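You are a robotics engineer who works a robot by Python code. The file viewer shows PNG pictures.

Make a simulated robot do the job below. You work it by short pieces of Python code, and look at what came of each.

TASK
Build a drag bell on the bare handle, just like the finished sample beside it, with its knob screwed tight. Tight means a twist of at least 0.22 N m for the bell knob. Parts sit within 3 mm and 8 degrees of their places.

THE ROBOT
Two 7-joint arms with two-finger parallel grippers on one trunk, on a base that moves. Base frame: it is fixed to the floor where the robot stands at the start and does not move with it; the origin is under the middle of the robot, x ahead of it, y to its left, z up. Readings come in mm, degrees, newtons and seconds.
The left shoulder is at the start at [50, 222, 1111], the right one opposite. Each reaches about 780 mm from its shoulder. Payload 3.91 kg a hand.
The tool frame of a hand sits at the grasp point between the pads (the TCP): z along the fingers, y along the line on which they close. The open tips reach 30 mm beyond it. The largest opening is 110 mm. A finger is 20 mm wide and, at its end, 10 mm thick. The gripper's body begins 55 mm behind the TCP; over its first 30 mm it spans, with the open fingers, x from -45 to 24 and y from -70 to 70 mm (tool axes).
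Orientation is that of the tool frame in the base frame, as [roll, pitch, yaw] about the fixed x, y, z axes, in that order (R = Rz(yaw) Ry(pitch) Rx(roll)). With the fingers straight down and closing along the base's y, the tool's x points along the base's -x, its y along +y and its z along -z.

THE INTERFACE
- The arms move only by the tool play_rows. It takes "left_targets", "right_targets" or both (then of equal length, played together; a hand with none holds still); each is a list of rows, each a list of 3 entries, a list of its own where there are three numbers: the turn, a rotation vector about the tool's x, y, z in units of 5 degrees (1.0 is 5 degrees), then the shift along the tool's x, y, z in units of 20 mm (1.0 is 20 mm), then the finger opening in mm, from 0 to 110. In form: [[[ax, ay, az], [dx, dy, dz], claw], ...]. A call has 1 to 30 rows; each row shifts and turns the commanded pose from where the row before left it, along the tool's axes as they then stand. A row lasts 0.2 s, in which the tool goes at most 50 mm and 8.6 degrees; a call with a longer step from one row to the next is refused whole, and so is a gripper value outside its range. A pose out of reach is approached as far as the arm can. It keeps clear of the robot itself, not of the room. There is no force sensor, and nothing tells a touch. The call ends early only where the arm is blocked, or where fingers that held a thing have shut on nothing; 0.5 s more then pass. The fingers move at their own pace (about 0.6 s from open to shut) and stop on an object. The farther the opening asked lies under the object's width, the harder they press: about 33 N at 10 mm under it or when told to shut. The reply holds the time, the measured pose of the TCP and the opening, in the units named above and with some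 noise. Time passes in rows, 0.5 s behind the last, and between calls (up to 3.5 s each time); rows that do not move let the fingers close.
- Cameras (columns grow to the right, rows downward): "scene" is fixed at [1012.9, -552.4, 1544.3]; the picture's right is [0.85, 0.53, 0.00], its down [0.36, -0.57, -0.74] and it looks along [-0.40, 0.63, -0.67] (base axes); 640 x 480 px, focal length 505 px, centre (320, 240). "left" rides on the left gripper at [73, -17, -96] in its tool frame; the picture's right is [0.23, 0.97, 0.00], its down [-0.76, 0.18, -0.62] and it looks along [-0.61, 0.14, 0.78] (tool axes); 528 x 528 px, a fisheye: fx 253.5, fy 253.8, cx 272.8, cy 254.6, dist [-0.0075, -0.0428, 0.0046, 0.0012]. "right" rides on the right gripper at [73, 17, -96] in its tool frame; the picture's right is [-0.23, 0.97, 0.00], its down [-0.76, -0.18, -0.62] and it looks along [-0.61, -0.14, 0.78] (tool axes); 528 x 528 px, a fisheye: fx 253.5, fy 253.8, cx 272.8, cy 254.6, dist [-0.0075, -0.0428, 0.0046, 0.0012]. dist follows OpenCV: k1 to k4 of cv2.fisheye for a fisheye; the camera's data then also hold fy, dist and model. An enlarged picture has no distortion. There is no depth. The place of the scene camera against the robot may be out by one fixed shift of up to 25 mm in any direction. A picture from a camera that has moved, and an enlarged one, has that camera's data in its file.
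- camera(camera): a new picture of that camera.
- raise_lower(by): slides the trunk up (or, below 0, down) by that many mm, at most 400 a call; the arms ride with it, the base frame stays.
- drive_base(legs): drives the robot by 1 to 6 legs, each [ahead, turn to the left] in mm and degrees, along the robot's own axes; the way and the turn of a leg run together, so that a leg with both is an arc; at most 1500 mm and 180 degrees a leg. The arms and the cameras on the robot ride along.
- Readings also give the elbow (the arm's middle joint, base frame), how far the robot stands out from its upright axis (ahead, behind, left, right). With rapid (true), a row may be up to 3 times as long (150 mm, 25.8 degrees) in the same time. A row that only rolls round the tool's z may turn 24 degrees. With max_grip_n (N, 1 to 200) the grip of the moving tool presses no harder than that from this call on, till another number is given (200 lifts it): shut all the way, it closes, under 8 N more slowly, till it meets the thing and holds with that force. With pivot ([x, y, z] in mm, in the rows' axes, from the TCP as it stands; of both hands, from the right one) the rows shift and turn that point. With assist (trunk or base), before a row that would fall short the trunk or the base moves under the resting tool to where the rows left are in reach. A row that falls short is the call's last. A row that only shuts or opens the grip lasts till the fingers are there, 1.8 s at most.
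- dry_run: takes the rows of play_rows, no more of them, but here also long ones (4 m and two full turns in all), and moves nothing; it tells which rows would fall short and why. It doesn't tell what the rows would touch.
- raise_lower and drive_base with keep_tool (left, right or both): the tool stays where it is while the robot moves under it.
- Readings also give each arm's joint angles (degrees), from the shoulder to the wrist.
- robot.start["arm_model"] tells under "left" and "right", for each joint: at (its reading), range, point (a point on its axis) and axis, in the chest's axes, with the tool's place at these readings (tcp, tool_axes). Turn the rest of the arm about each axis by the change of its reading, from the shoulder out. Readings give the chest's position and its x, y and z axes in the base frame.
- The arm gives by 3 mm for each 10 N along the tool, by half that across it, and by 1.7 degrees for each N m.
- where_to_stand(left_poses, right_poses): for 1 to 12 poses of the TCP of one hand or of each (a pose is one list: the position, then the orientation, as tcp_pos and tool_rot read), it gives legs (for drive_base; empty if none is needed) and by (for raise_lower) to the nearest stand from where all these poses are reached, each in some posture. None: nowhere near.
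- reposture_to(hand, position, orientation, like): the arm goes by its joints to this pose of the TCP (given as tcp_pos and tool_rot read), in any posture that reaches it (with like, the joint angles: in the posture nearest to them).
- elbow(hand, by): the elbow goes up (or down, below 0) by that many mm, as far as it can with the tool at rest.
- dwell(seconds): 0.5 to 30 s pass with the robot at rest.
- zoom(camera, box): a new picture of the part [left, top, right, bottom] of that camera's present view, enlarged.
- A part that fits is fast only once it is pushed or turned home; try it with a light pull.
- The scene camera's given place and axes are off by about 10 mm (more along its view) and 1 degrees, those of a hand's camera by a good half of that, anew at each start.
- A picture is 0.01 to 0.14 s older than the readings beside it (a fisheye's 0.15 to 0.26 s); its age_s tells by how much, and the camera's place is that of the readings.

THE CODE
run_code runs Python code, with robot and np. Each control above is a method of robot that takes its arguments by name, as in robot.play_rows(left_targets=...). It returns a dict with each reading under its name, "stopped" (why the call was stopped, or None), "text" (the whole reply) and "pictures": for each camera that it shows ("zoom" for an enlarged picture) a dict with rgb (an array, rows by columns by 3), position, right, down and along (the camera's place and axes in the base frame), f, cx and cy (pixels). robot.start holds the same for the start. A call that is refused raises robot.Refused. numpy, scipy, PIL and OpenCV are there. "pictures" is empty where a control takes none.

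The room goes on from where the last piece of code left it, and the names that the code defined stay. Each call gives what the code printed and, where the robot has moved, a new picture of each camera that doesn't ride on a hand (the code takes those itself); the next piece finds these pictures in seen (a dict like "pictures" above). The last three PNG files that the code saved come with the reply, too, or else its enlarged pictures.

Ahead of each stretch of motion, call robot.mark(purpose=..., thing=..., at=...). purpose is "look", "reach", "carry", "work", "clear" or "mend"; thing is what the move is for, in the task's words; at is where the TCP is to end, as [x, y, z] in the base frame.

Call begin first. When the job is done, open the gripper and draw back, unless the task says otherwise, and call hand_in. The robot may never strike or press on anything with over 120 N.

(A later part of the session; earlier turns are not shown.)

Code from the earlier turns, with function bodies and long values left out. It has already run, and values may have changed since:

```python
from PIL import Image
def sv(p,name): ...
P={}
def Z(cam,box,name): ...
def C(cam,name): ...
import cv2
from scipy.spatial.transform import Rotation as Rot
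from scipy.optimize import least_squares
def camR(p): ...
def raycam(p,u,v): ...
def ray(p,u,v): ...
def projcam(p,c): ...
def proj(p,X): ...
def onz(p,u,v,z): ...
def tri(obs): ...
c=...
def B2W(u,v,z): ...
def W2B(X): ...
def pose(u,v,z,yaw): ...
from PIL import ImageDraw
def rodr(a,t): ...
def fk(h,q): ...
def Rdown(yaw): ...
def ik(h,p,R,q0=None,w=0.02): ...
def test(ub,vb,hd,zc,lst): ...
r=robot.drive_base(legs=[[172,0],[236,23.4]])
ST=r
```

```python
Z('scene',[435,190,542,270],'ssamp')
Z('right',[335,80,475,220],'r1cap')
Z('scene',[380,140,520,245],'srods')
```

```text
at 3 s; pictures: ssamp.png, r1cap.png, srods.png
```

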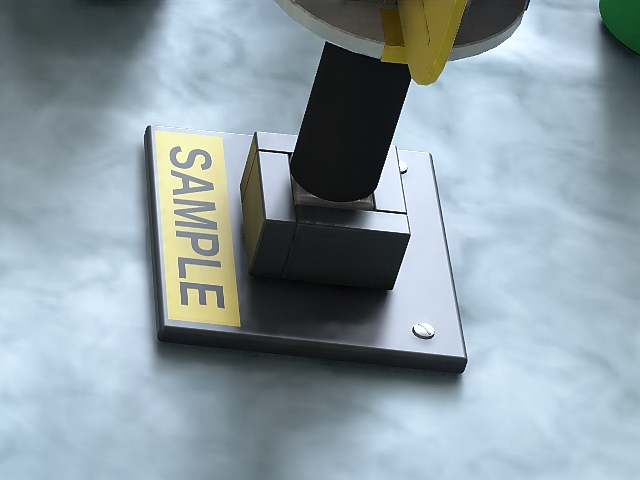

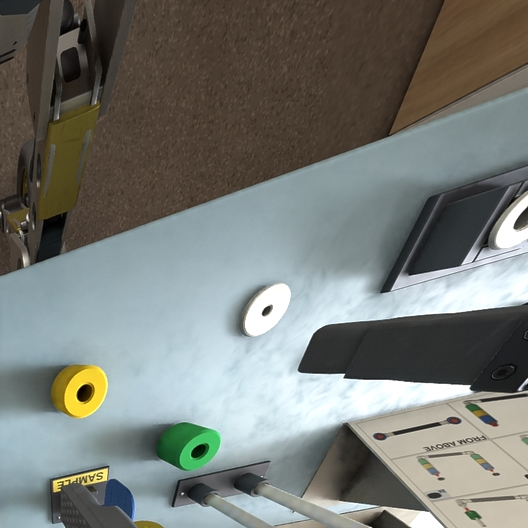

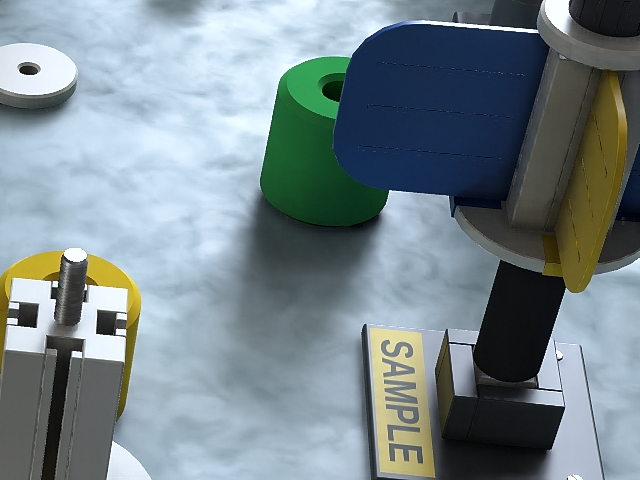

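```python
OBS=[]  # (picture, point, u, v)
CAM={}  # picture -> (camera, station)
def add(pic,cam,stn,**kw):
    CAM[pic]=(cam,stn)
    global OBS
    OBS=[o for o in OBS if not(o[0]==pic and o[1] in kw)]
    for k,uv in kw.items():
        if uv is not None: OBS.append((pic,k,uv[0],uv[1]))
for i,(n,cam,stn) in enumerate([('bp','scene',0),('lbp','left',0),('rbp','right',0)]):
    add(n,cam,stn,**{k:v[i] for k,v in c.items()})
add('h1','scene',0,hmm=(237,190),hpm=(394,205),hpp=(398,109),hmp=(246,95),stud=(328,64),bmi_m=(206,387),bmi_p=(210,352))
add('r1hub','right',1,Br=(371,82),Bf=(385,157),Ef=(131,232),Er=(110,162),sB=(399,334),hmm=(153,351),hmp=(302,313),hpp=(336,474),hpm=(199,508),stud=(243,448),bmi_m=(220,272),bmi_p=(265,260))
add('l1hub','left',1,Er=(343,354),Ef=(349,380),Br=(436,377),Bf=(439,402),sB=(438,454),hmm=(197,408),hpp=(272,483),stud=(203,454),rs=(103,326))
add('lbp','left',0,bmi_m=(149,453),bmi_p=(191,448))
add('l1samp','left',1,Smm=(231,46),Spm=(230,88),Smp=(423,83),Spp=(417,121),Ssm=(239,179),Ssp=(389,205))
add('lz1','left',0,Smm=(370,284),Spm=(374,297),Smp=(464,274),Spp=(466,288),Ssp=(466,320))
add('ssamp','scene',0,Smp=(155,131),Spp=(223,137),Spm=(240,326),Smm=(168,320),Ssm=(423,329))
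add('r1cap','right',1,cap=(267,310),Smm=(52,481),Smp=(108,467))
add('rz1','right',0,cap=(349,339))
add('l1cap','left',1,cap=(132,218))
add('capknob','scene',0,cap=(210,320))
add('r1rack','right',1,rs=(105,185),rmp=(301,108),rpp=(465,463))
add('rack','scene',0,rs=(46,396),rmp=(57,129),rpp=(572,199))
CAL={k:np.zeros(6) for k in ['scene','left','right']}
def corr(p,cam,x=None,y=None):
    x=CAL[cam] if x is None else x
    if y is not None: x=x+y
    R=camR(p);R2=R@Rot.from_rotvec(np.radians(x[3:])).as_matrix()
    q=dict(p);q['position']=np.array(p['position'])+R@x[:3];q['right'],q['down'],q['along']=R2.T
    return q
PT={};STN={}
def pc(n,stn=True): return corr(P[n],CAM[n][0],y=STN.get(CAM[n]) if stn else None)
EXTRA=[]
def BA(verbose=True):
    names=sorted({o[1] for o in OBS});names=[n for n in names if len({CAM[o[0]] for o in OBS if o[1]==n})>1]
    obs=[o for o in OBS if o[1] in names]
    for n in names:
        if n not in PT: PT[n]=tri([(pc(o[0]),o[2],o[3]) for o in obs if o[1]==n])[0]
    st=sorted({v for v in CAM.values() if v[0]!='scene'})
    cams=['scene','left','right']
    x0=np.r_[np.concatenate([CAL[k] for k in cams]),np.zeros(6*len(st)),np.concatenate([PT[n] for n in names])]
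    pics=sorted({o[0] for o in obs})
    D={pn:(np.array([names.index(o[1]) for o in obs if o[0]==pn]),np.array([raycam(P[pn],o[2],o[3]) for o in obs if o[0]==pn])) for pn in pics}
    def f(x,rep=False):
        cal={k:x[6*i:6*i+6] for i,k in enumerate(cams)};s={k:x[18+6*i:24+6*i] for i,k in enumerate(st)};X=x[18+6*len(st):].reshape(-1,3)
        r=[cal['scene']/np.array([18,18,22,1,1,1]),cal['left']/np.array([4,4,5,.6,.6,.6]),cal['right']/np.array([4,4,5,.6,.6,.6])]
        for k in st: r.append(s[k]/np.array([.3,.3,.3,.05,.05,.05]))
        for pn in pics:
            q=corr(P[pn],None,cal[CAM[pn][0]],s.get(CAM[pn]));idx,d=D[pn]
            cc=(X[idx]-q['position'])@camR(q);dist=np.linalg.norm(cc,axis=1)[:,None];cc=cc/dist
            sig=np.sqrt((1.2/P[pn]['f'])**2+(0.25/dist)**2)
            e=np.cross(cc,d)/sig;r.append(e.ravel())
            if rep: print(pn,{names[i]:round(float(np.linalg.norm(a)),1) for i,a in zip(idx,e)})
        pts=dict(zip(names,X))
        for g in EXTRA: r.append(g(cal,s,pts))
        return np.concatenate(r)
    s=least_squares(f,x0,loss='soft_l1',f_scale=2);x=s.x
    cov=np.linalg.inv(s.jac.T@s.jac);sd=np.sqrt(np.diag(cov))
    for i,k in enumerate(cams): CAL[k]=x[6*i:6*i+6];print(k,CAL[k],'+-',sd[6*i:6*i+6])
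    for i,k in enumerate(st): STN[k]=x[18+6*i:24+6*i]
    for i,n in enumerate(names):
        j=18+6*len(st)+3*i;PT[n]=x[j:j+3]
        if verbose: print(n,W2B(PT[n]),sd[j:j+3])
    if verbose: f(x,True);print(STN)
def flat(cal,s,pts):
    z=np.array([pts[k][2] for k in ['Br','Bf','Ef','Er','Smm','Spm','Smp','Spp']])
    return (z-z.mean())/0.3
EXTRA.append(flat)
BA()
for n in ['r1','r1hub','r1rack','r1cap']: print(P[n]['position'],P[n]['right'].tolist())
```

```text
scene [ -6.74   2.79 -11.95  -0.61  -0.44  -0.68] +- [5.97 5.6  6.41 0.23 0.19 0.21]
left [ 1.06 -3.71  5.79 -0.51 -0.74 -0.23] +- [2.75 3.12 3.84 0.18 0.21 0.22]
right [ 0.64  3.75 -5.28  0.47 -0.07 -0.06] +- [3.2  3.39 4.15 0.2  0.21 0.21]
Bf [ 689.2  -187.15  790.51] [3.81 3.44 4.53]
Br [ 663.09 -187.53  790.39] [3.79 3.44 4.53]
Ef [ 690.56 -297.71  790.5 ] [4.2  3.8  4.54]
Er [ 664.46 -298.    790.23] [4.18 3.8  4.53]
Smm [882.72 -64.47 790.43] [3.66 3.3  4.55]
Smp [881.52  46.51 790.43] [3.34 3.08 4.55]
Spm [909.02 -63.53 790.52] [3.72 3.35 4.55]
Spp [907.93  47.25 790.45] [3.39 3.12 4.55]
Ssm [974.55 -54.97 791.87] [3.82 3.47 4.69]
Ssp [972.53  40.42 792.4 ] [5.16 3.51 6.6 ]
bmi_m [ 696.48 -250.82  916.78] [3.89 3.52 4.33]
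bmi_p [ 696.37 -235.25  916.82] [3.84 3.47 4.33]
cap [689.52 256.82 791.78] [2.65 3.3  5.2 ]
hmm [ 698.91 -264.27 1005.98] [3.86 3.5  4.22]
hmp [ 698.53 -222.09 1006.91] [3.72 3.35 4.25]
hpm [ 742.6  -264.47 1007.06] [3.91 3.52 4.26]
hpp [ 741.9  -222.77 1008.48] [3.76 3.38 4.27]
rmp [ 688.71 -439.05  788.07] [4.69 4.42 4.7 ]
rpp [ 938.28 -436.52  790.1 ] [5.   4.56 4.95]
rs [ 699.61 -575.21  790.32] [5.17 4.96 4.74]
sB [ 755.35 -194.39  791.06] [3.89 3.5  4.58]
sE [ 756.03 -289.44  791.68] [4.22 3.81 4.63]
stud [ 720.37 -243.1  1037.08] [3.79 3.41 4.2 ]
bp {'Br': 0.5, 'Bf': 0.4, 'Ef': 0.4, 'Er': 0.7, 'sB': 0.1, 'sE': 1.0}
capknob {'cap': 0.4}
h1 {'hmm': 0.9, 'hpm': 0.3, 'hpp': 0.5, 'hmp': 0.2, 'stud': 0.7, 'bmi_m': 0.0, 'bmi_p': 0.2}
l1cap {'cap': 0.7}
l1hub {'Er': 0.2, 'Ef': 0.3, 'Br': 0.9, 'Bf': 0.6, 'sB': 0.7, 'hmm': 0.2, 'hpp': 4.4, 'stud': 0.6, 'rs': 0.6}
l1samp {'Smm': 0.6, 'Spm': 1.8, 'Smp': 0.3, 'Spp': 0.4, 'Ssm': 0.1, 'Ssp': 0.3}
lbp {'Br': 0.8, 'Bf': 0.6, 'Ef': 0.2, 'Er': 0.6, 'sB': 0.4, 'sE': 1.2, 'bmi_m': 0.2, 'bmi_p': 0.2}
lz1 {'Smm': 0.6, 'Spm': 1.1, 'Smp': 0.5, 'Spp': 0.7, 'Ssp': 0.5}
r1cap {'cap': 0.3, 'Smm': 0.7, 'Smp': 0.7}
r1hub {'Br': 0.4, 'Bf': 0.3, 'Ef': 0.3, 'Er': 0.2, 'sB': 0.6, 'hmm': 0.9, 'hmp': 0.2, 'hpp': 0.8, 'hpm': 0.3, 'stud': 0.8, 'bmi_m': 0.2, 'bmi_p': 0.3}
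r1rack {'rs': 0.6, 'rmp': 0.7, 'rpp': 1.0}
rack {'rs': 0.5, 'rmp': 0.5, 'rpp': 0.7}
rbp {'Br': 0.6, 'Bf': 0.3, 'Ef': 0.4, 'Er': 0.4, 'sB': 0.2, 'sE': 0.5}
rz1 {'cap': 0.2}
ssamp {'Smp': 0.2, 'Spp': 0.1, 'Spm': 0.8, 'Smm': 0.3, 'Ssm': 0.1}
{('left', 0): array([-0.02,  0.09, -0.03, -0.03, -0.  , -0.03]), ('left', 1): array([ 0.02, -0.11,  0.04,  0.02, -0.  ,  0.03]), ('right', 0): array([-0.  , -0.06, -0.01,  0.02, -0.  , -0.01]), ('right', 1): array([ 0.01,  0.08, -0.01, -0.01, -0.  ,  0.01])}
[ 667.1   66.6 1335.7] [-0.1749, 0.9846, 0.0006]
[ 667.1   66.6 1335.7] [-0.1749, 0.9846, 0.0006]
[ 667.1   66.6 1335.7] [-0.1749, 0.9846, 0.0006]
[ 667.1   66.6 1335.7] [-0.1749, 0.9846, 0.0006]
at 3 s; pictures: none, as the robot has not moved
```

```python
add('rk1','scene',0,k1=(194,49),k2=(382,74),k3=(572,100))
add('rk2','scene',0,k4=(431,102))
add('r1rack','right',1,k1=(224,228),k2=(282,331),k3=(333,421),k4=(375,501))
BA(False)
for k in ['k1','k2','k3','k4']: print(k,W2B(PT[k]))
def onplane(p,u,v,axis,val):
    o,d=ray(p,u,v);o=W2B(o);d=W2B(d);return o+d*(val-o[axis])/d[axis]
def ortho(p,axis,val,c,size,res=8,grid=10):
    # rectified view on a bench-frame plane; axis 0: plane u=val (horizontal v, vertical z); 1: plane v=val; 2: plane z=val
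    ax={0:(1,2),1:(0,2),2:(0,1)}[axis]
    w,h=int(size[0]*res),int(size[1]*res)
    a=c[0]+(np.arange(w)-w/2)/res;b=c[1]-(np.arange(h)-h/2)/res
    A,Bq=np.meshgrid(a,b);X=np.zeros((h*w,3));X[:,axis]=val;X[:,ax[0]]=A.ravel();X[:,ax[1]]=Bq.ravel()
    uv=proj(p,B2W(*X.T).T).reshape(h,w,2).astype(np.float32)
    im=cv2.remap(np.asarray(p['rgb']).astype(np.uint8),uv[...,0],uv[...,1],cv2.INTER_CUBIC)
    im=Image.fromarray(im);d=ImageDraw.Draw(im)
    for g in np.arange(np.ceil(a[0]/grid)*grid,a[-1],grid):
        x=(g-c[0])*res+w/2;d.text((x-8,0),'%g'%g,fill='red')
        for g2 in np.arange(np.ceil(b[-1]/grid)*grid,b[0],grid):
            y=h/2-(g2-c[1])*res;d.line([x-2,y,x+2,y],fill='red');d.line([x,y-2,x,y+2],fill='red');d.text((0,y-5),'%g'%g2,fill='red')
    return im
ortho(pc('rk2'),0,W2B(PT['k4'])[0]-2.5,(-490,835),(120,120),5).save('o1.png')
ortho(pc('r1rack'),0,W2B(PT['k3'])[0]-2.5,(-500,835),(140,120),5).save('o2.png')
ortho(pc('h1'),2,1007,(720,-243),(60,60),12,5).save('o3.png')
```

```text
scene [ -6.4    2.93 -12.11  -0.61  -0.46  -0.69] +- [5.97 5.44 6.39 0.22 0.19 0.21]
left [ 1.06 -3.83  5.8  -0.51 -0.74 -0.24] +- [2.75 3.13 3.84 0.18 0.21 0.22]
right [ 0.67  3.81 -5.37  0.47 -0.09 -0.05] +- [3.2  3.4  4.15 0.2  0.21 0.21]
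k1 [ 723.11 -468.43  878.36]
k2 [ 782.92 -467.53  878.39]
k3 [ 842.68 -466.65  878.12]
k4 [ 902.39 -466.8   879.72]
at 3 s; pictures: o1.png, o2.png, o3.png
```

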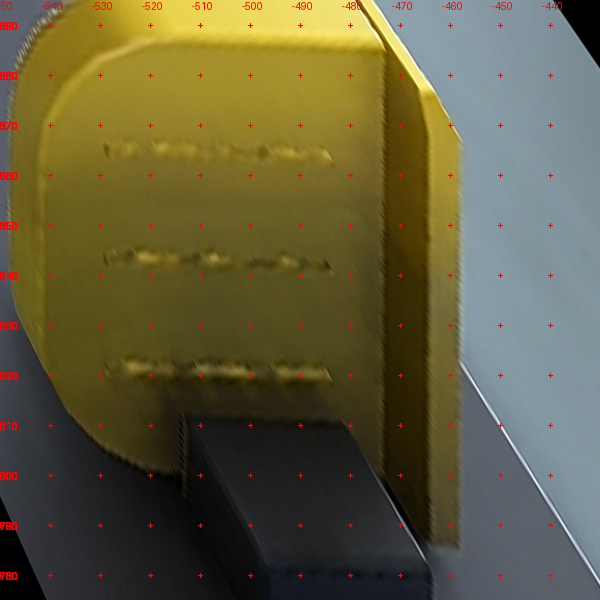

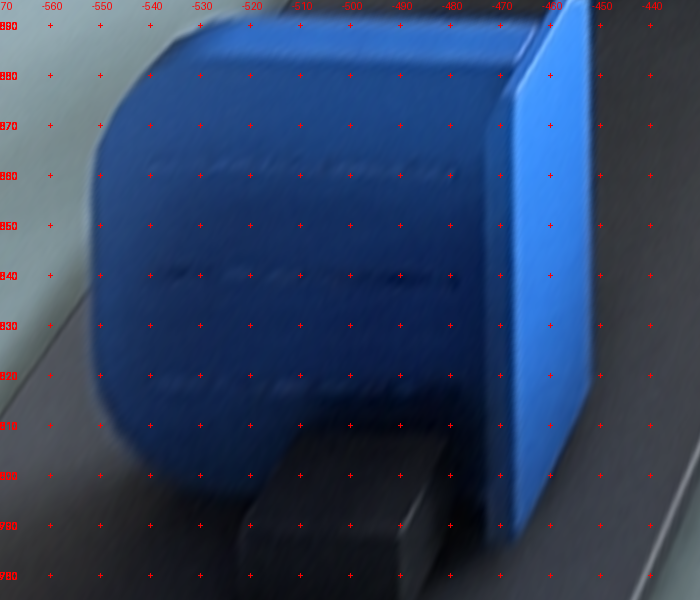

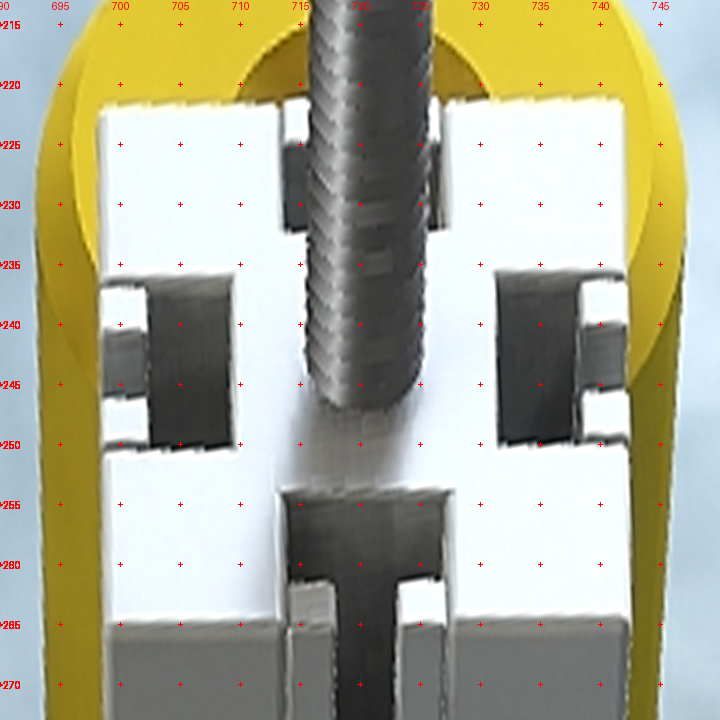

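```python
TH=np.radians(24.05);THD=24.05
def Rof(rot): return Rot.from_euler('xyz',rot,degrees=True).as_matrix()
for st,h,n in [(robot.start,'left','l0'),(robot.start,'right','r0'),(ST,'left','l1'),(ST,'right','r1')]:
    R=Rof(st[h+'_tool_rot']);print(n,R.T@(P[n]['position']-np.array(st[h+'_tcp_pos'])),np.round(R.T@camR(P[n]),4).T.tolist())
rr=robot.camera(camera='right');print(rr.keys(),rr['text'])
for k in ['k1','k2','k3','k4','stud','hmm','hmp','hpm','hpp']: print(k,W2B(PT[k]))
CMD={h:(np.array(ST[h+'_tcp_pos'],float),Rof(ST[h+'_tool_rot'])) for h in ['left','right']}
def RB(yaw): return Rdown(yaw+THD)
def yawB(R): return (np.degrees(np.arctan2(R[1,0],R[0,0]))-THD+180)%360-180
def rows_from(h,poses,claws,start=None):
    p,R=CMD[h] if start is None else start;rows=[]
    for (p2,R2),cl in zip(poses,claws):
        rv=np.degrees(Rot.from_matrix(R.T@R2).as_rotvec())/5;d=R.T@(p2-p)/20
        rows.append([[float(a) for a in rv],[float(a) for a in d],float(cl)]);p,R=p2,R2
    return rows
from scipy.interpolate import PchipInterpolator
def path(h,pts,Rend,dyaw=None,vmax=38,wmax=7.5,n=None,rotspan=(0,1),nmin=2):
    # pts: via points and the end, base frame; smooth, with eased ends
    p0,R0=CMD[h];Q=np.array([p0]+list(pts));s=np.r_[0,np.cumsum(np.maximum(np.linalg.norm(np.diff(Q,axis=0),axis=1),1e-6))];f=PchipInterpolator(s/s[-1],Q)
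    dy=(yawB(Rend)-yawB(R0)+180)%360-180
    if dyaw is not None: dy+=360*round((dyaw-dy)/360)
    Rz=lambda a:Rot.from_euler('z',a,degrees=True).as_matrix()
    res=Rot.from_matrix((Rz(dy)@R0).T@Rend).as_rotvec()
    def ease(t,a=0.25):
        v=1/(1-a);return np.where(t<a,v*t*t/(2*a),np.where(t>1-a,1-v*(1-t)**2/(2*a),v*(t-a/2)))
    for N in ([n] if n else range(nmin,120)):
        e=ease(np.arange(0,N+1)/N);er=np.clip((e-rotspan[0])/(rotspan[1]-rotspan[0]),0,1);pp=f(e)
        if np.linalg.norm(np.diff(pp,axis=0),axis=1).max()<=vmax and np.diff(er).max()*np.hypot(dy,np.degrees(np.linalg.norm(res)))<=wmax: break
    return [(pp[i],Rz(dy*er[i])@R0@Rot.from_rotvec(res*er[i]).as_matrix()) for i in range(1,N+1)]
CLAW={'left':110,'right':110}
LOG=[]
def show(h,r=None):
    r=ST if r is None else r
    p=np.array(r[h+'_tcp_pos']);R=Rof(r[h+'_tool_rot'])
    print(h,'t',r['clock'],'tcpB',W2B(p),'yawB %.2f'%yawB(R),'meas-cmd',W2B(p-CMD[h][0]),'rot err',W2B(np.degrees(Rot.from_matrix(R@CMD[h][1].T).as_rotvec())),'w',r[h+'_width'],'\n   q',r[h+'_joint angles'],'elbowB',W2B(r[h+'_elbow']),'chest',W2B(r['chest position']),'stopped',r['stopped'])
def play(h,poses,claw=None,**kw):
    global ST
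    if claw is None: claw=CLAW[h]
    claws=list(claw) if np.ndim(claw) else [claw]*len(poses)
    for i in range(0,len(poses),30):
        ps=poses[i:i+30];r=robot.play_rows(**{h+'_targets':rows_from(h,ps,claws[i:i+30])},**kw)
        CMD[h]=ps[-1];CLAW[h]=claws[i:i+30][-1];ST=r;LOG.append((h,CMD[h],{k:v for k,v in r.items() if k!='pictures'}));show(h)
        if r['stopped']: print(r['text']);break
    return r
def dry(h,poses,claw=None):
    if len(poses)>30: poses=poses[1::2]+[poses[-1]]
    print(len(poses),robot.dry_run(**{h+'_targets':rows_from(h,poses,[CLAW[h] if claw is None else claw]*len(poses))})['text'])
k=W2B(PT['k1'])
ps=path('right',[B2W(k[0],-400,1150),B2W(k[0],k[1]-30,k[2]+70)],RB(90))
dry('right',ps)
```

```text
l0 [ 75.46 -17.13 -95.4 ] [[0.2266, 0.974, -0.0028], [-0.7631, 0.1758, -0.6219], [-0.6053, 0.1431, 0.7831]]
r0 [ 73.3  17.4 -96. ] [[-0.2282, 0.9736, -0.0016], [-0.7614, -0.1794, -0.6229], [-0.6068, -0.141, 0.7823]]
l1 [ 72.45 -16.83 -95.84] [[0.2303, 0.9731, -0.0002], [-0.7598, 0.1796, -0.6249], [-0.608, 0.144, 0.7807]]
r1 [ 73.49  18.99 -95.71] [[-0.2305, 0.9731, 0.0024], [-0.7596, -0.1784, -0.6254], [-0.6082, -0.1459, 0.7803]]
dict_keys(['stopped', 'text', 'taken', 'pictures']) taken
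k1 [ 717.75 -476.6   878.36]
k2 [ 777.57 -476.39  878.39]
k3 [ 837.33 -476.18  878.12]
k4 [ 897.03 -477.01  879.72]
stud [ 717.58 -251.32 1037.03]
hmm [ 695.88 -272.26 1005.92]
hmp [ 695.97 -230.05 1006.85]
hpm [ 739.58 -272.96 1007.01]
hpp [ 739.35 -231.24 1008.42]
16 every row is in reach
at 3 s; pictures: scene
```

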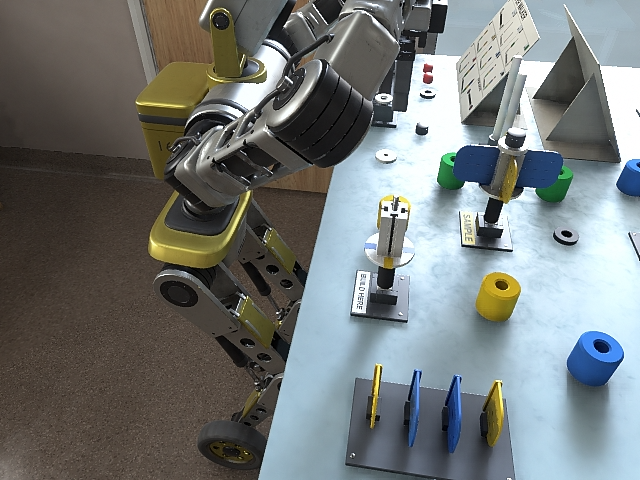

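```python
fl=lambda X:[float(a) for a in X]
robot.mark(purpose='reach',thing='first yellow fin',at=fl(B2W(k[0],k[1]-30,k[2]-5)))
play('right',ps,np.interp(np.arange(len(ps)),[0,9],[102,34]))
C('right','r2')
Z('scene',[320,300,480,420],'s2f')
print(P['r2']['position'],Rof(ST['right_tool_rot']).T@(P['r2']['position']-np.array(ST['right_tcp_pos'])),CMD['right'][1].T@(P['r2']['position']-CMD['right'][0]))
```

```text
right t 6.9 tcpB [ 717.43 -507.32  949.1 ] yawB 90.05 meas-cmd [-0.32 -0.72  0.74] rot err [-0.1  -0.    0.05] w 34.2 
   q [125.9, 87.0, -121.2, 119.8, -86.2, 93.2, -58.3] elbowB [ 462.61 -642.28 1124.7 ] chest [ 385.69 -121.2  1110.4 ] stopped None
[ 845.3  -95.8 1045. ] [ 75.16  15.51 -96.03] [ 74.63  15.13 -96.64]
at 7 s; pictures: scene, r2.png, s2f.png
```

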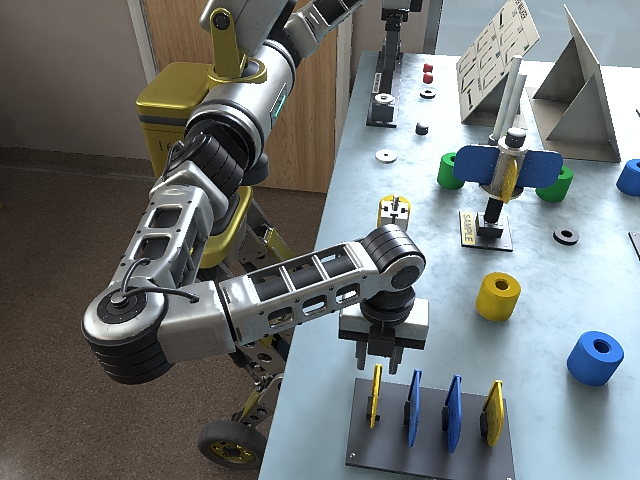

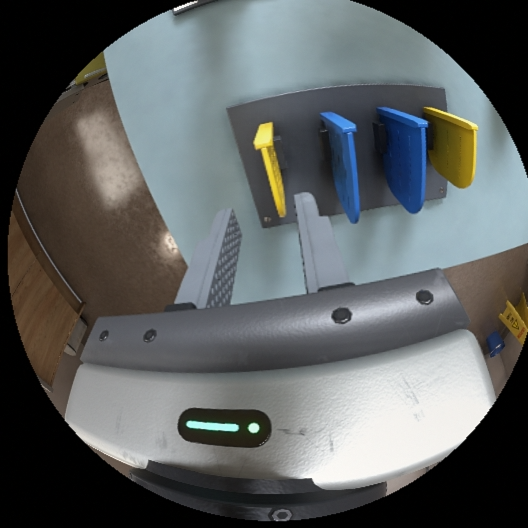

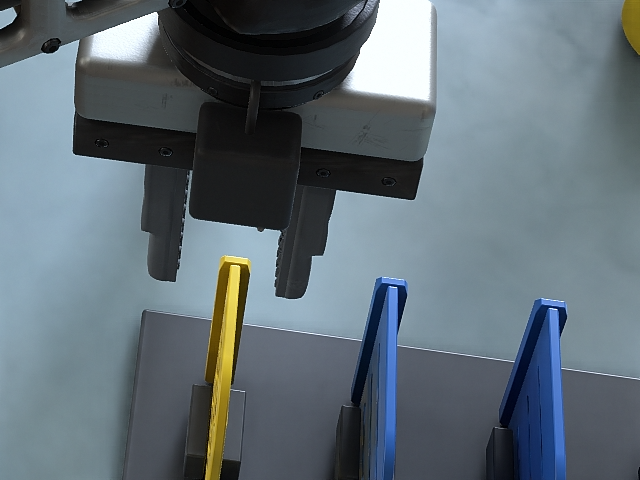

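```python
Z('right',[205,95,365,255],'r2a')
Z('right',[360,75,500,215],'r2b')
Z('right',[210,150,330,270],'r2c')
```

```text
at 7 s; pictures: r2a.png, r2b.png, r2c.png
```

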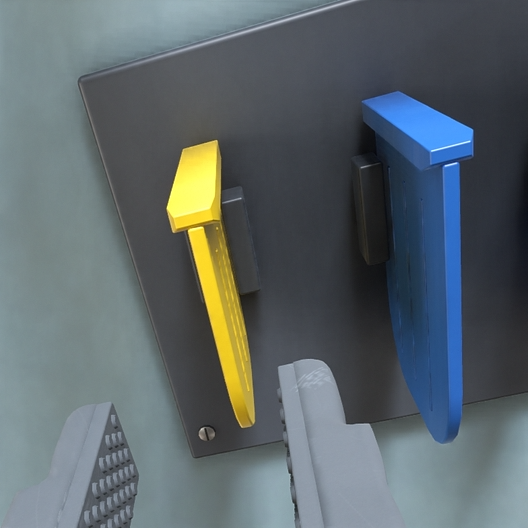

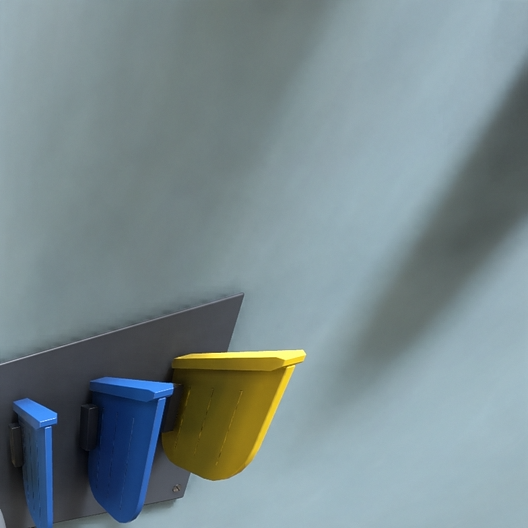

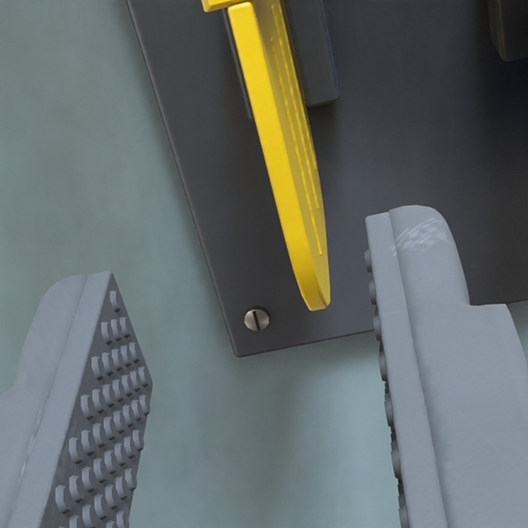

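```python
def mk(s):
    a=np.radians(13.24);t=np.radians(38.6)
    R=np.array([[-s*np.sin(a),np.cos(a),0],[-np.cos(t)*np.cos(a),-s*np.cos(t)*np.sin(a),-np.sin(t)],[-np.sin(t)*np.cos(a),-s*np.sin(t)*np.sin(a),np.cos(t)]]).T
    return np.array([73.2,s*17.2,-95.9]),R
MT={'right':mk(1),'left':mk(-1)}
def toolpose(n,y=None):
    h=CAM[n][0];y=STN.get(CAM[n],np.zeros(6)) if y is None else y
    q=corr(P[n],None,y);R=camR(q)@MT[h][1].T;return q['position']-R@MT[h][0],R
def ptool(n,cal=None):
    # the picture's camera in the tool frame
    h=CAM[n][0];q=dict(P[n]);q['position']=MT[h][0];q['right'],q['down'],q['along']=MT[h][1].T
    return corr(q,h,cal)
READ={('left',0):robot.start,('right',0):robot.start,('left',1):r,('right',1):r,('right',2):ST}
print(r['clock'])
TOBS=[] # (picture, hand, hand picture of that station, sx, sy, width, u, v)
TOBS+=[('r2c','right','r2c',1,-1,34.2,112,270),('r2c','right','r2c',1,1,34.2,365,216),('r1rack','right','r1rack',1,-1,110,327,440),('s2f','right','r2c',-1,-1,34.2,176,282),('s2f','right','r2c',-1,1,34.2,277,296)]
add('s2f','scene',0)
add('r2c','right',2,rs=(257,319))
add('r2a','right',2,k1=(193,219),k2=(450,153),rmp=(80,80))
add('r2b','right',2,k3=(163,391),k4=(293,359),rpp=(243,294),rs2=(177,488))
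add('rack','scene',0,rs2=(582,479))
FP=np.array([10,0.7,30.])
def BA(verbose=True,showpts=()):
    global FP
    names=sorted({o[1] for o in OBS});names=[n for n in names if len({CAM[o[0]] for o in OBS if o[1]==n})>1]
    obs=[o for o in OBS if o[1] in names]
    for n in names:
        if n not in PT: PT[n]=tri([(pc(o[0]),o[2],o[3]) for o in obs if o[1]==n])[0]
    st=sorted({v for v in CAM.values() if v[0]!='scene'});spic={v:k for k,v in CAM.items()}
    cams=['scene','left','right']
    x0=np.r_[np.concatenate([CAL[k] for k in cams]),np.concatenate([STN.get(k,np.zeros(6)) for k in st]),np.concatenate([PT[n] for n in names]),FP]
    pics=sorted({o[0] for o in obs})
    D={pn:(np.array([names.index(o[1]) for o in obs if o[0]==pn]),np.array([raycam(P[pn],o[2],o[3]) for o in obs if o[0]==pn])) for pn in pics}
    def f(x,rep=False):
        cal={k:x[6*i:6*i+6] for i,k in enumerate(cams)};s={k:x[18+6*i:24+6*i] for i,k in enumerate(st)};X=x[18+6*len(st):-3].reshape(-1,3);fp=x[-3:]
        r=[cal['scene']/np.array([18,18,22,1,1,1]),cal['left']/np.array([4,4,5,.6,.6,.6]),cal['right']/np.array([4,4,5,.6,.6,.6]),(fp-[10,.7,30])/np.array([1.5,.5,1])]
        for k in st:
            r.append(s[k]/np.array([.7,.7,.7,.1,.1,.1]))
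            if k in READ:
                p,R=toolpose(spic[k],s[k]);r.append((p-READ[k][k[0]+'_tcp_pos'])/0.8);r.append(np.degrees(Rot.from_matrix(R.T@Rof(READ[k][k[0]+'_tool_rot'])).as_rotvec())/0.12)
        for pn in pics:
            q=corr(P[pn],None,cal[CAM[pn][0]],s.get(CAM[pn]));idx,d=D[pn]
            cc=(X[idx]-q['position'])@camR(q);dist=np.linalg.norm(cc,axis=1)[:,None];cc=cc/dist
            sig=np.sqrt((1.2/P[pn]['f'])**2+(0.25/dist)**2)
            e=np.cross(cc,d)/sig;r.append(e.ravel())
            if rep: print(pn,{names[i]:round(float(np.linalg.norm(a)),1) for i,a in zip(idx,e)})
        for pn,h,hp,sx,sy,w,u,v in TOBS:
            p,R=toolpose(hp,s[CAM[hp]]);Xw=p+R@np.array([sx*fp[0],sy*(w/2+fp[1]),fp[2]])
            q=corr(P[pn],None,cal[CAM[pn][0]],s.get(CAM[pn]));o,d=ray(q,u,v);e=np.cross(Xw-o,d)/0.4;r.append(e)
            if rep: print('tip',pn,sx,sy,round(float(np.linalg.norm(e)),1))
        pts=dict(zip(names,X))
        for g in EXTRA: r.append(g(cal,s,pts))
        return np.concatenate(r)
    s=least_squares(f,x0,loss='soft_l1',f_scale=2,max_nfev=15);x=s.x
    cov=np.linalg.inv(s.jac.T@s.jac);sd=np.sqrt(np.diag(cov));FP=x[-3:];print('FP',FP,sd[-3:])
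    for i,k in enumerate(cams): CAL[k]=x[6*i:6*i+6];print(k,CAL[k],'+-',sd[6*i:6*i+6])
    for i,k in enumerate(st): STN[k]=x[18+6*i:24+6*i]
    for i,n in enumerate(names):
        j=18+6*len(st)+3*i;PT[n]=x[j:j+3]
        if n in showpts: print(n,W2B(PT[n]),sd[j:j+3])
    if verbose: f(x,True);print(STN)
BA(True,['k1','k2','k3','k4','stud','hmm','hmp','hpm','hpp','Br','rs','rs2','cap'])
print(W2B(toolpose('r2c')[0]))
```

```text
3.1
FP [ 9.96  0.76 29.92] [0.67 0.22 0.97]
scene [-0.82  4.39 -7.09 -0.62 -0.63 -0.72] +- [1.99 2.68 2.55 0.15 0.14 0.1 ]
left [-0.09 -3.13 10.89 -0.32 -0.59 -0.28] +- [1.82 2.02 1.83 0.17 0.18 0.15]
right [ 3.32  3.67  0.06  0.52 -0.06 -0.2 ] +- [0.48 0.94 1.13 0.11 0.1  0.13]
Br [ 663.08 -194.46  788.05] [0.92 0.75 1.71]
cap [693.25 247.95 789.5 ] [1.61 2.66 2.89]
hmm [ 698.55 -271.07 1002.96] [0.69 0.63 1.67]
hmp [ 698.53 -229.04 1003.88] [0.7  0.67 1.73]
hpm [ 742.08 -271.65 1003.95] [0.69 0.67 1.67]
hpp [ 741.75 -230.1  1005.38] [0.71 0.71 1.72]
k1 [ 720.51 -474.75  875.84] [0.76 0.66 1.68]
k2 [ 780.39 -474.35  875.75] [0.78 0.69 1.71]
k3 [ 839.98 -473.73  875.17] [0.87 0.85 1.76]
k4 [ 899.5  -474.26  876.44] [0.97 0.95 1.78]
rs [ 696.16 -581.44  788.6 ] [0.89 0.87 1.83]
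rs2 [ 925.35 -580.43  789.08] [1.36 1.35 2.56]
stud [ 720.18 -250.14 1033.93] [0.69 0.64 1.69]
bp {'Br': 0.5, 'Bf': 0.4, 'Ef': 0.4, 'Er': 0.7, 'sB': 0.1, 'sE': 1.0}
capknob {'cap': 0.2}
h1 {'hmm': 0.8, 'hpm': 0.2, 'hpp': 0.5, 'hmp': 0.3, 'stud': 0.8, 'bmi_m': 0.1, 'bmi_p': 0.2}
l1cap {'cap': 0.3}
l1hub {'Er': 0.2, 'Ef': 0.3, 'Br': 0.9, 'Bf': 0.6, 'sB': 0.7, 'hmm': 0.2, 'hpp': 4.4, 'stud': 0.5, 'rs': 0.6}
l1samp {'Smm': 0.6, 'Spm': 1.5, 'Smp': 0.4, 'Spp': 0.6, 'Ssm': 0.2, 'Ssp': 0.3}
lbp {'Br': 0.6, 'Bf': 0.8, 'Ef': 0.3, 'Er': 0.4, 'sB': 0.4, 'sE': 1.1, 'bmi_m': 0.1, 'bmi_p': 0.3}
lz1 {'Smm': 0.5, 'Spm': 1.0, 'Smp': 0.5, 'Spp': 0.5, 'Ssp': 0.7}
r1cap {'cap': 0.3, 'Smm': 0.6, 'Smp': 0.7}
r1hub {'Br': 0.4, 'Bf': 0.2, 'Ef': 0.4, 'Er': 0.2, 'sB': 0.6, 'hmm': 0.8, 'hmp': 0.3, 'hpp': 0.7, 'hpm': 0.2, 'stud': 0.9, 'bmi_m': 0.2, 'bmi_p': 0.3}
r1rack {'rs': 0.7, 'rmp': 0.5, 'rpp': 1.1, 'k1': 0.9, 'k2': 0.3, 'k3': 0.3, 'k4': 0.5}
r2a {'k1': 0.2, 'k2': 0.4, 'rmp': 0.3}
r2b {'k3': 1.1, 'k4': 1.2, 'rpp': 0.6, 'rs2': 0.2}
r2c {'rs': 0.3}
rack {'rs': 0.4, 'rmp': 0.7, 'rpp': 1.0, 'rs2': 0.1}
rbp {'Br': 0.4, 'Bf': 0.2, 'Ef': 0.4, 'Er': 0.5, 'sB': 0.1, 'sE': 0.5}
rk1 {'k1': 0.3, 'k2': 0.3, 'k3': 0.4}
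rk2 {'k4': 0.3}
rz1 {'cap': 0.1}
ssamp {'Smp': 0.3, 'Spp': 0.2, 'Spm': 0.6, 'Smm': 0.2, 'Ssm': 0.1}
tip r2c 1 -1 0.3
tip r2c 1 1 0.7
tip r1rack 1 -1 0.2
tip s2f -1 -1 0.2
tip s2f -1 1 0.9
{('left', 0): array([-0.24,  0.94,  0.28, -0.09, -0.02, -0.13]), ('left', 1): array([-0.09, -0.38, -0.1 ,  0.04, -0.03,  0.05]), ('right', 0): array([ 0.  ,  0.05, -0.01, -0.04,  0.01, -0.02]), ('right', 1): array([-0.88,  0.13, -0.11,  0.06,  0.02, -0.  ]), ('right', 2): array([ 1.13,  0.39,  0.49, -0.02, -0.01,  0.05])}
[ 716.72 -506.19  949.08]
at 7 s; pictures: none, as the robot has not moved
```

```python
ortho(pc('r2a'),2,876,(750,-510),(90,100),7,5).save('o1.png')
ortho(pc('r2b'),0,838,(-510,835),(120,120),5).save('o2.png')
ortho(pc('r2b'),0,897.5,(-510,835),(120,120),5).save('o3.png')
```

```text
at 7 s; pictures: o1.png, o2.png, o3.png
```

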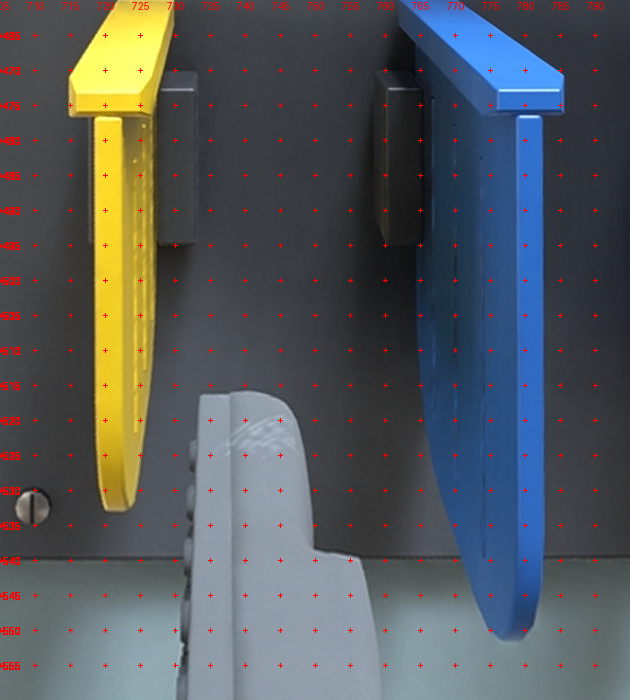

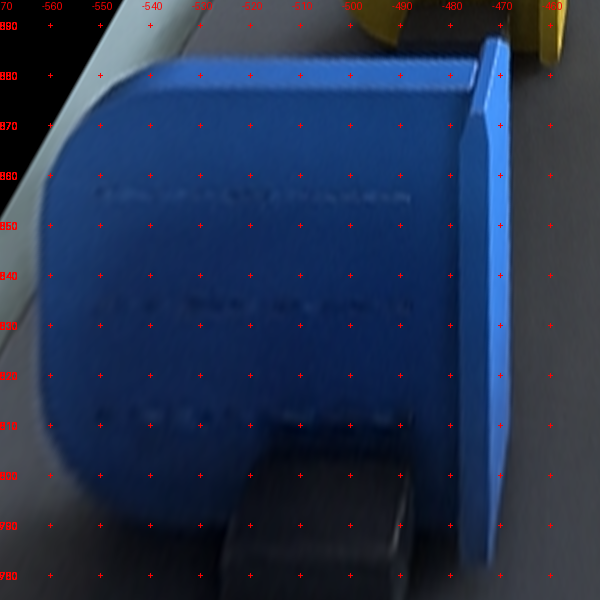

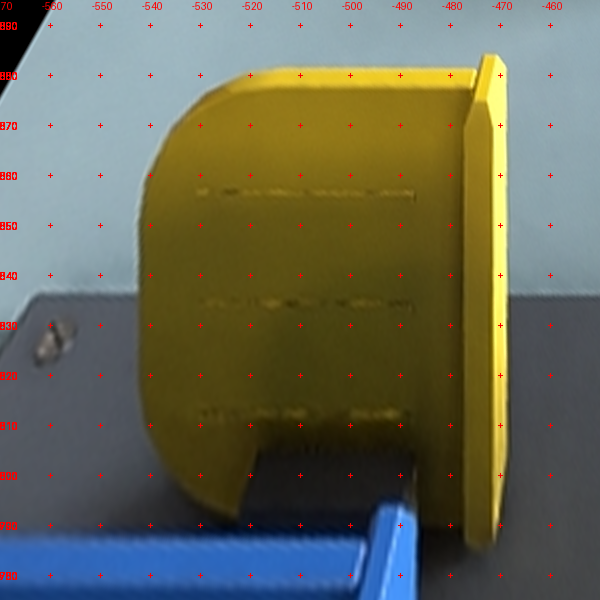

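```python
OFF={'right':np.array([-0.9,0.4,0.6]),'left':np.zeros(3)}
def T(h,u,v,z): return B2W(*(np.array([u,v,z])-OFF[h]))
ps=path('right',[T('right',720.5,-504.6,871)],RB(90),vmax=25)
play('right',ps+[ps[-1]],[34]*len(ps)+[0])
C('right','r3')
Z('right',[190,110,330,250],'r3a')
Z('scene',[320,340,440,430],'s3f')
```

```text
right t 9.2 tcpB [ 720.47 -505.17  870.7 ] yawB 90.15 meas-cmd [-0.93 -0.17  0.3 ] rot err [-0.1  -0.2   0.15] w 3.0 
   q [115.0, 85.5, -126.3, 119.0, -94.1, 78.9, -57.4] elbowB [ 469.76 -640.   1115.9 ] chest [ 384.47 -120.99 1109.9 ] stopped None
at 9 s; pictures: scene, r3.png, r3a.png, s3f.png
```

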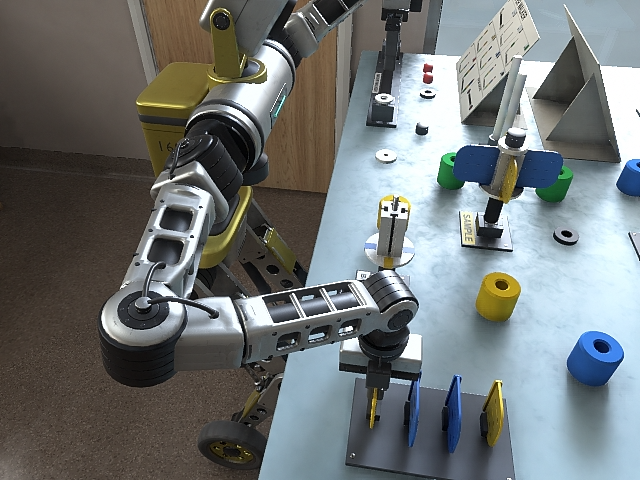

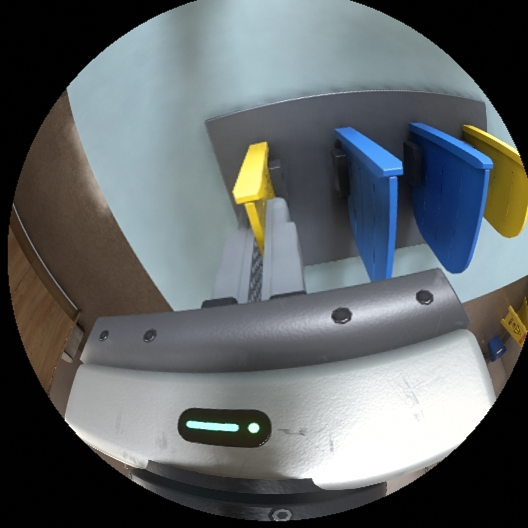

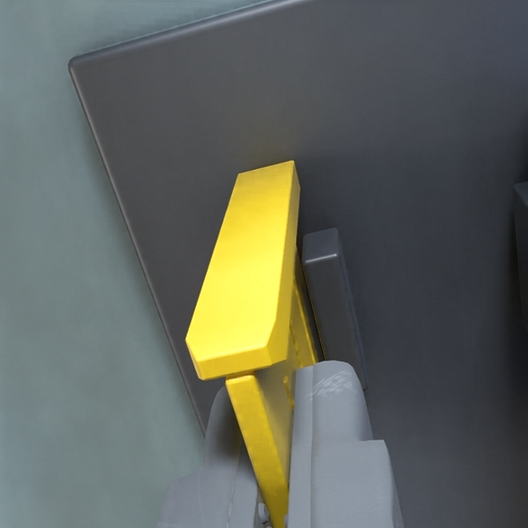

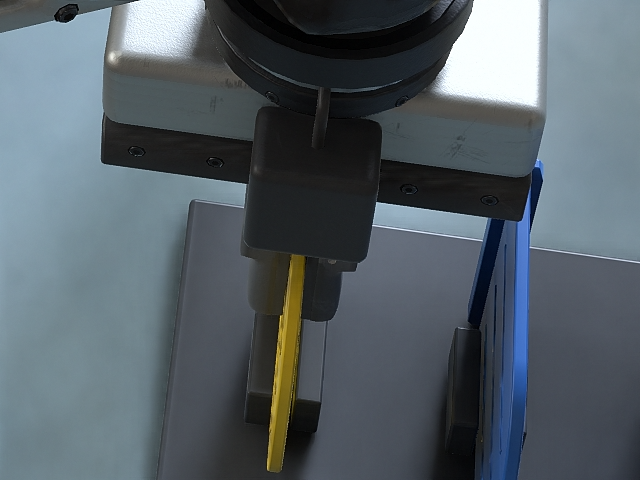

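```python
READ[('right',3)]=ST
add('r3a','right',3,rmp=(71,62))
HUB=np.array([720.3,-250.3,1004.0])
robot.mark(purpose='carry',thing='first yellow fin into its slot on the handle',at=fl(B2W(HUB[0],HUB[1]-44.5,997)))
ps=path('right',[T('right',720.5,-504.6,915),T('right',720.4,-460,1045),T('right',720.3,-370,1108),T('right',HUB[0],HUB[1]-44.5,1093)],RB(90))
play('right',ps)
READ[('right',4)]=ST
C('right','r4')
Z('right',[195,70,315,190],'r4a')
Z('scene',[355,170,435,250],'s4')
```

```text
right t 12.6 tcpB [ 720.31 -294.74 1091.4 ] yawB 90.15 meas-cmd [-0.89  0.46 -1.  ] rot err [-0.1  -0.2   0.15] w 3.0 
   q [130.3, 47.6, -101.3, 117.7, -57.7, 94.7, -22.1] elbowB [ 594.63 -554.03 1248.  ] chest [ 384.69 -121.96 1113.  ] stopped None
at 13 s; pictures: scene, r4.png, r4a.png, s4.png
```

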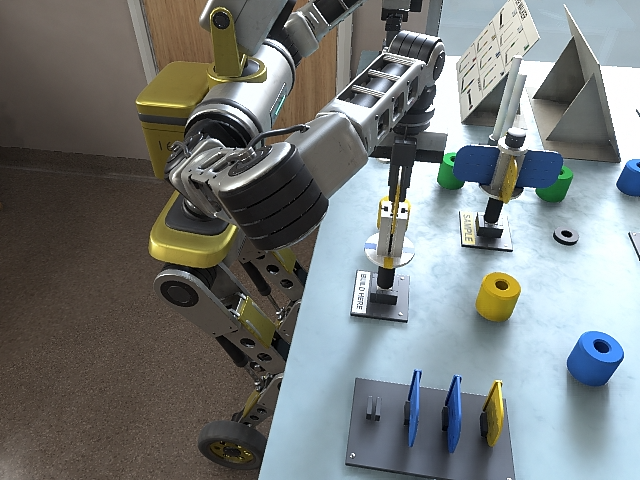

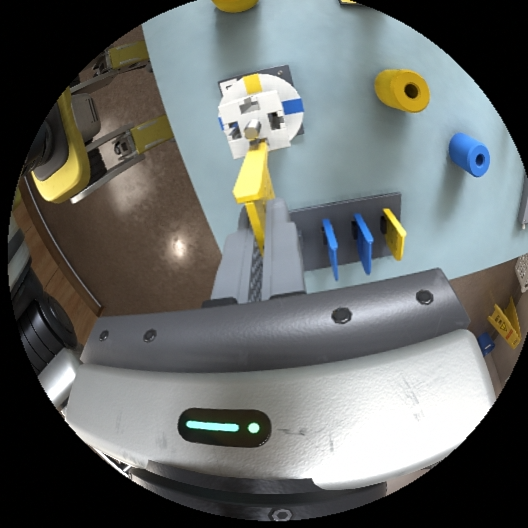

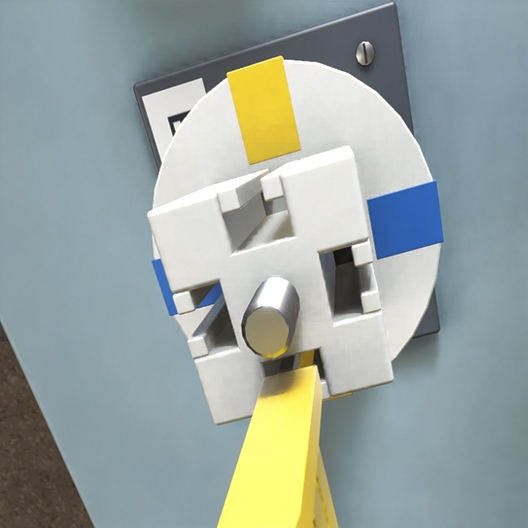

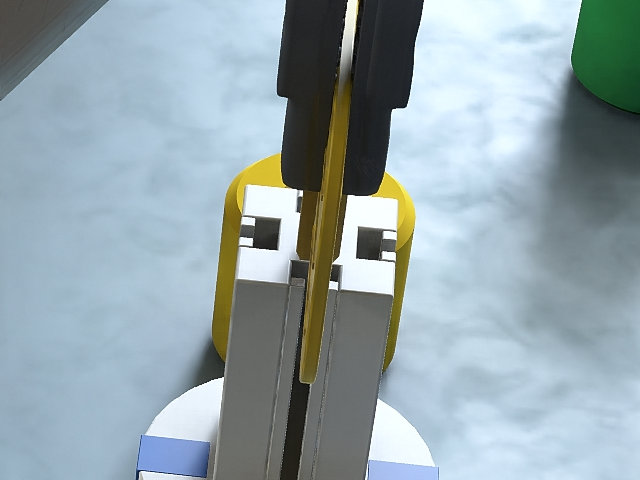

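```python
add('r4a','right',4,hmp=(148,213),hpp=(350,162),hpm=(394,380),hmm=(215,424),stud=(267,331),sB=(365,53),Br=(142,96),Bf=(203,78))
add('s4','scene',0)
OBS=[o for o in OBS if not(o[0]=='l1hub' and o[1]=='hpp')]
BA(False,['k1','k2','k3','k4','stud','hmm','hmp','hpm','hpp','Br','rs','rs2','cap'])
for n in ['r2c','r3a','r4a']: print(n,W2B(toolpose(n)[0]),STN[CAM[n]])
# key in the tool frame
q=ptool('r3a')
def f(x):
    xk,yk,zt,hw,ht,tl=x
    X=[[xk+ht,yk-hw,zt+88-tl],[xk+ht,yk+hw,zt+88-tl],[xk+ht,yk-hw,zt+tl],[xk+ht,yk+hw,zt+tl]]
    return np.r_[(proj(q,X)-[(238,173),(293,160),(186,341),(276,320)]).ravel(),proj(q,[xk,yk,zt])-np.mean([(195,362),(267,347),(273,365),(202,380)],0),(tl-5)/1]
s=least_squares(f,[30,0,-5,6,2.7,5]);print(s.x,s.fun)
q=ptool('r4a');xk,yk,zt,hw,ht,tl=s.x
print(proj(q,[[xk+ht,yk-hw,zt+88-tl],[xk+ht,yk+hw,zt+88-tl]]))
p,R=toolpose('r4a');print('key bottom',W2B(p+R@[xk,yk,zt+88]),'top',W2B(p+R@[xk,yk,zt]))
ortho(pc('r4a'),2,1004,(720,-252),(60,60),12,5).save('o1.png')
```

```text
FP [ 9.69  0.83 29.85] [0.63 0.22 0.97]
scene [-0.78  2.61 -8.32 -0.74 -0.64 -0.78] +- [1.84 2.4  2.36 0.13 0.13 0.09]
left [-0.68 -2.17 10.3  -0.23 -0.53 -0.3 ] +- [1.81 2.   1.74 0.17 0.18 0.14]
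right [ 3.81  3.93 -0.5   0.49 -0.13 -0.32] +- [0.4  0.9  1.1  0.09 0.09 0.12]
Br [ 663.25 -194.77  787.75] [0.75 0.65 1.66]
cap [693.1  248.9  787.87] [1.53 2.58 2.81]
hmm [ 698.62 -271.2  1003.27] [0.53 0.5  1.56]
hmp [ 698.63 -228.55 1003.59] [0.56 0.52 1.62]
hpm [ 742.24 -271.27 1003.87] [0.53 0.51 1.57]
hpp [ 741.49 -229.47 1004.97] [0.57 0.54 1.64]
k1 [ 720.94 -475.16  876.13] [0.6  0.57 1.64]
k2 [ 780.89 -474.67  876.09] [0.62 0.61 1.67]
k3 [ 840.53 -473.98  875.51] [0.71 0.76 1.72]
k4 [ 900.15 -474.42  876.76] [0.81 0.86 1.75]
rs [ 696.59 -582.12  788.88] [0.7  0.75 1.8 ]
rs2 [ 926.32 -580.72  789.03] [1.18 1.28 2.55]
stud [ 720.26 -249.87 1034.03] [0.53 0.49 1.59]
r2c [ 717.08 -506.54  949.05] [ 1.51  0.56  0.67 -0.03  0.01  0.06]
r3a [ 719.97 -504.56  870.85] [-0.09  0.12  0.1  -0.05 -0.04 -0.03]
r4a [ 720.12 -294.27 1091.31] [ 0.84  0.74  0.15 -0.    0.02  0.02]
[ 31.06   0.94 -10.89   5.69   2.53   3.95] [ 0.6   0.53  0.52 -0.26 -0.16 -0.66 -0.01  0.33 -0.5   0.16 -1.05]
[[265.14 376.73]
 [316.94 363.72]]
key bottom [ 721.14 -263.3  1014.16] top [ 720.95 -263.19 1102.16]
at 13 s; pictures: o1.png
```

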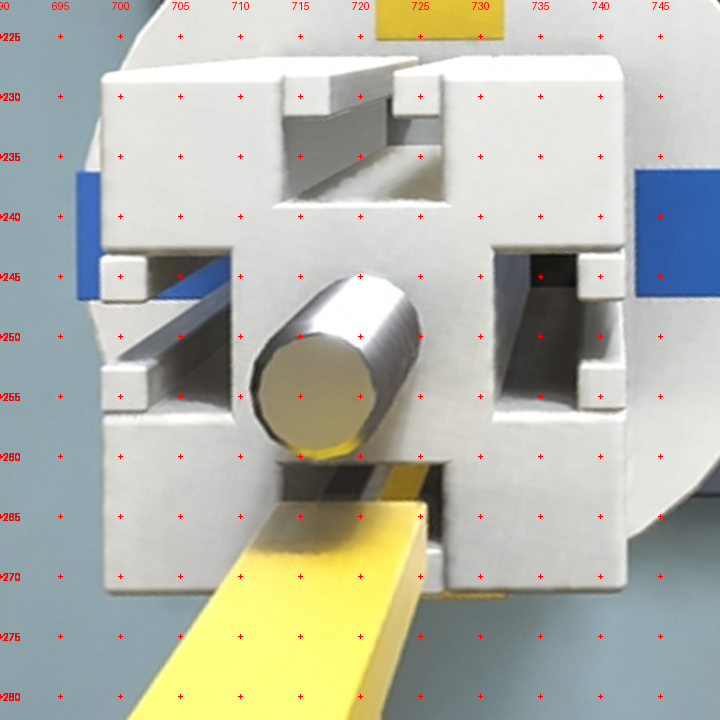

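```python
def rel(h,du,dv,dz): return CMD[h][0]+B2W(du,dv,dz)
ps=path('right',[rel('right',0,0.2,-16)],RB(90),vmax=6)
play('right',ps)
Z('right',[190,90,330,230],'r5a');add('r5a','right',5)
print(W2B(toolpose('r5a')[0]))
Z('scene',[355,170,435,250],'s5')
```

```text
right t 13.9 tcpB [ 719.82 -294.63 1075.9 ] yawB 90.15 meas-cmd [-1.38  0.37 -0.5 ] rot err [-0.1  -0.1   0.15] w 3.0 
   q [128.6, 48.3, -102.1, 119.6, -59.7, 92.9, -21.5] elbowB [ 597.46 -556.28 1241.  ] chest [ 384.69 -121.96 1113.  ] stopped None
[ 720.03 -295.3  1074.85]
at 14 s; pictures: scene, r5a.png, s5.png
```

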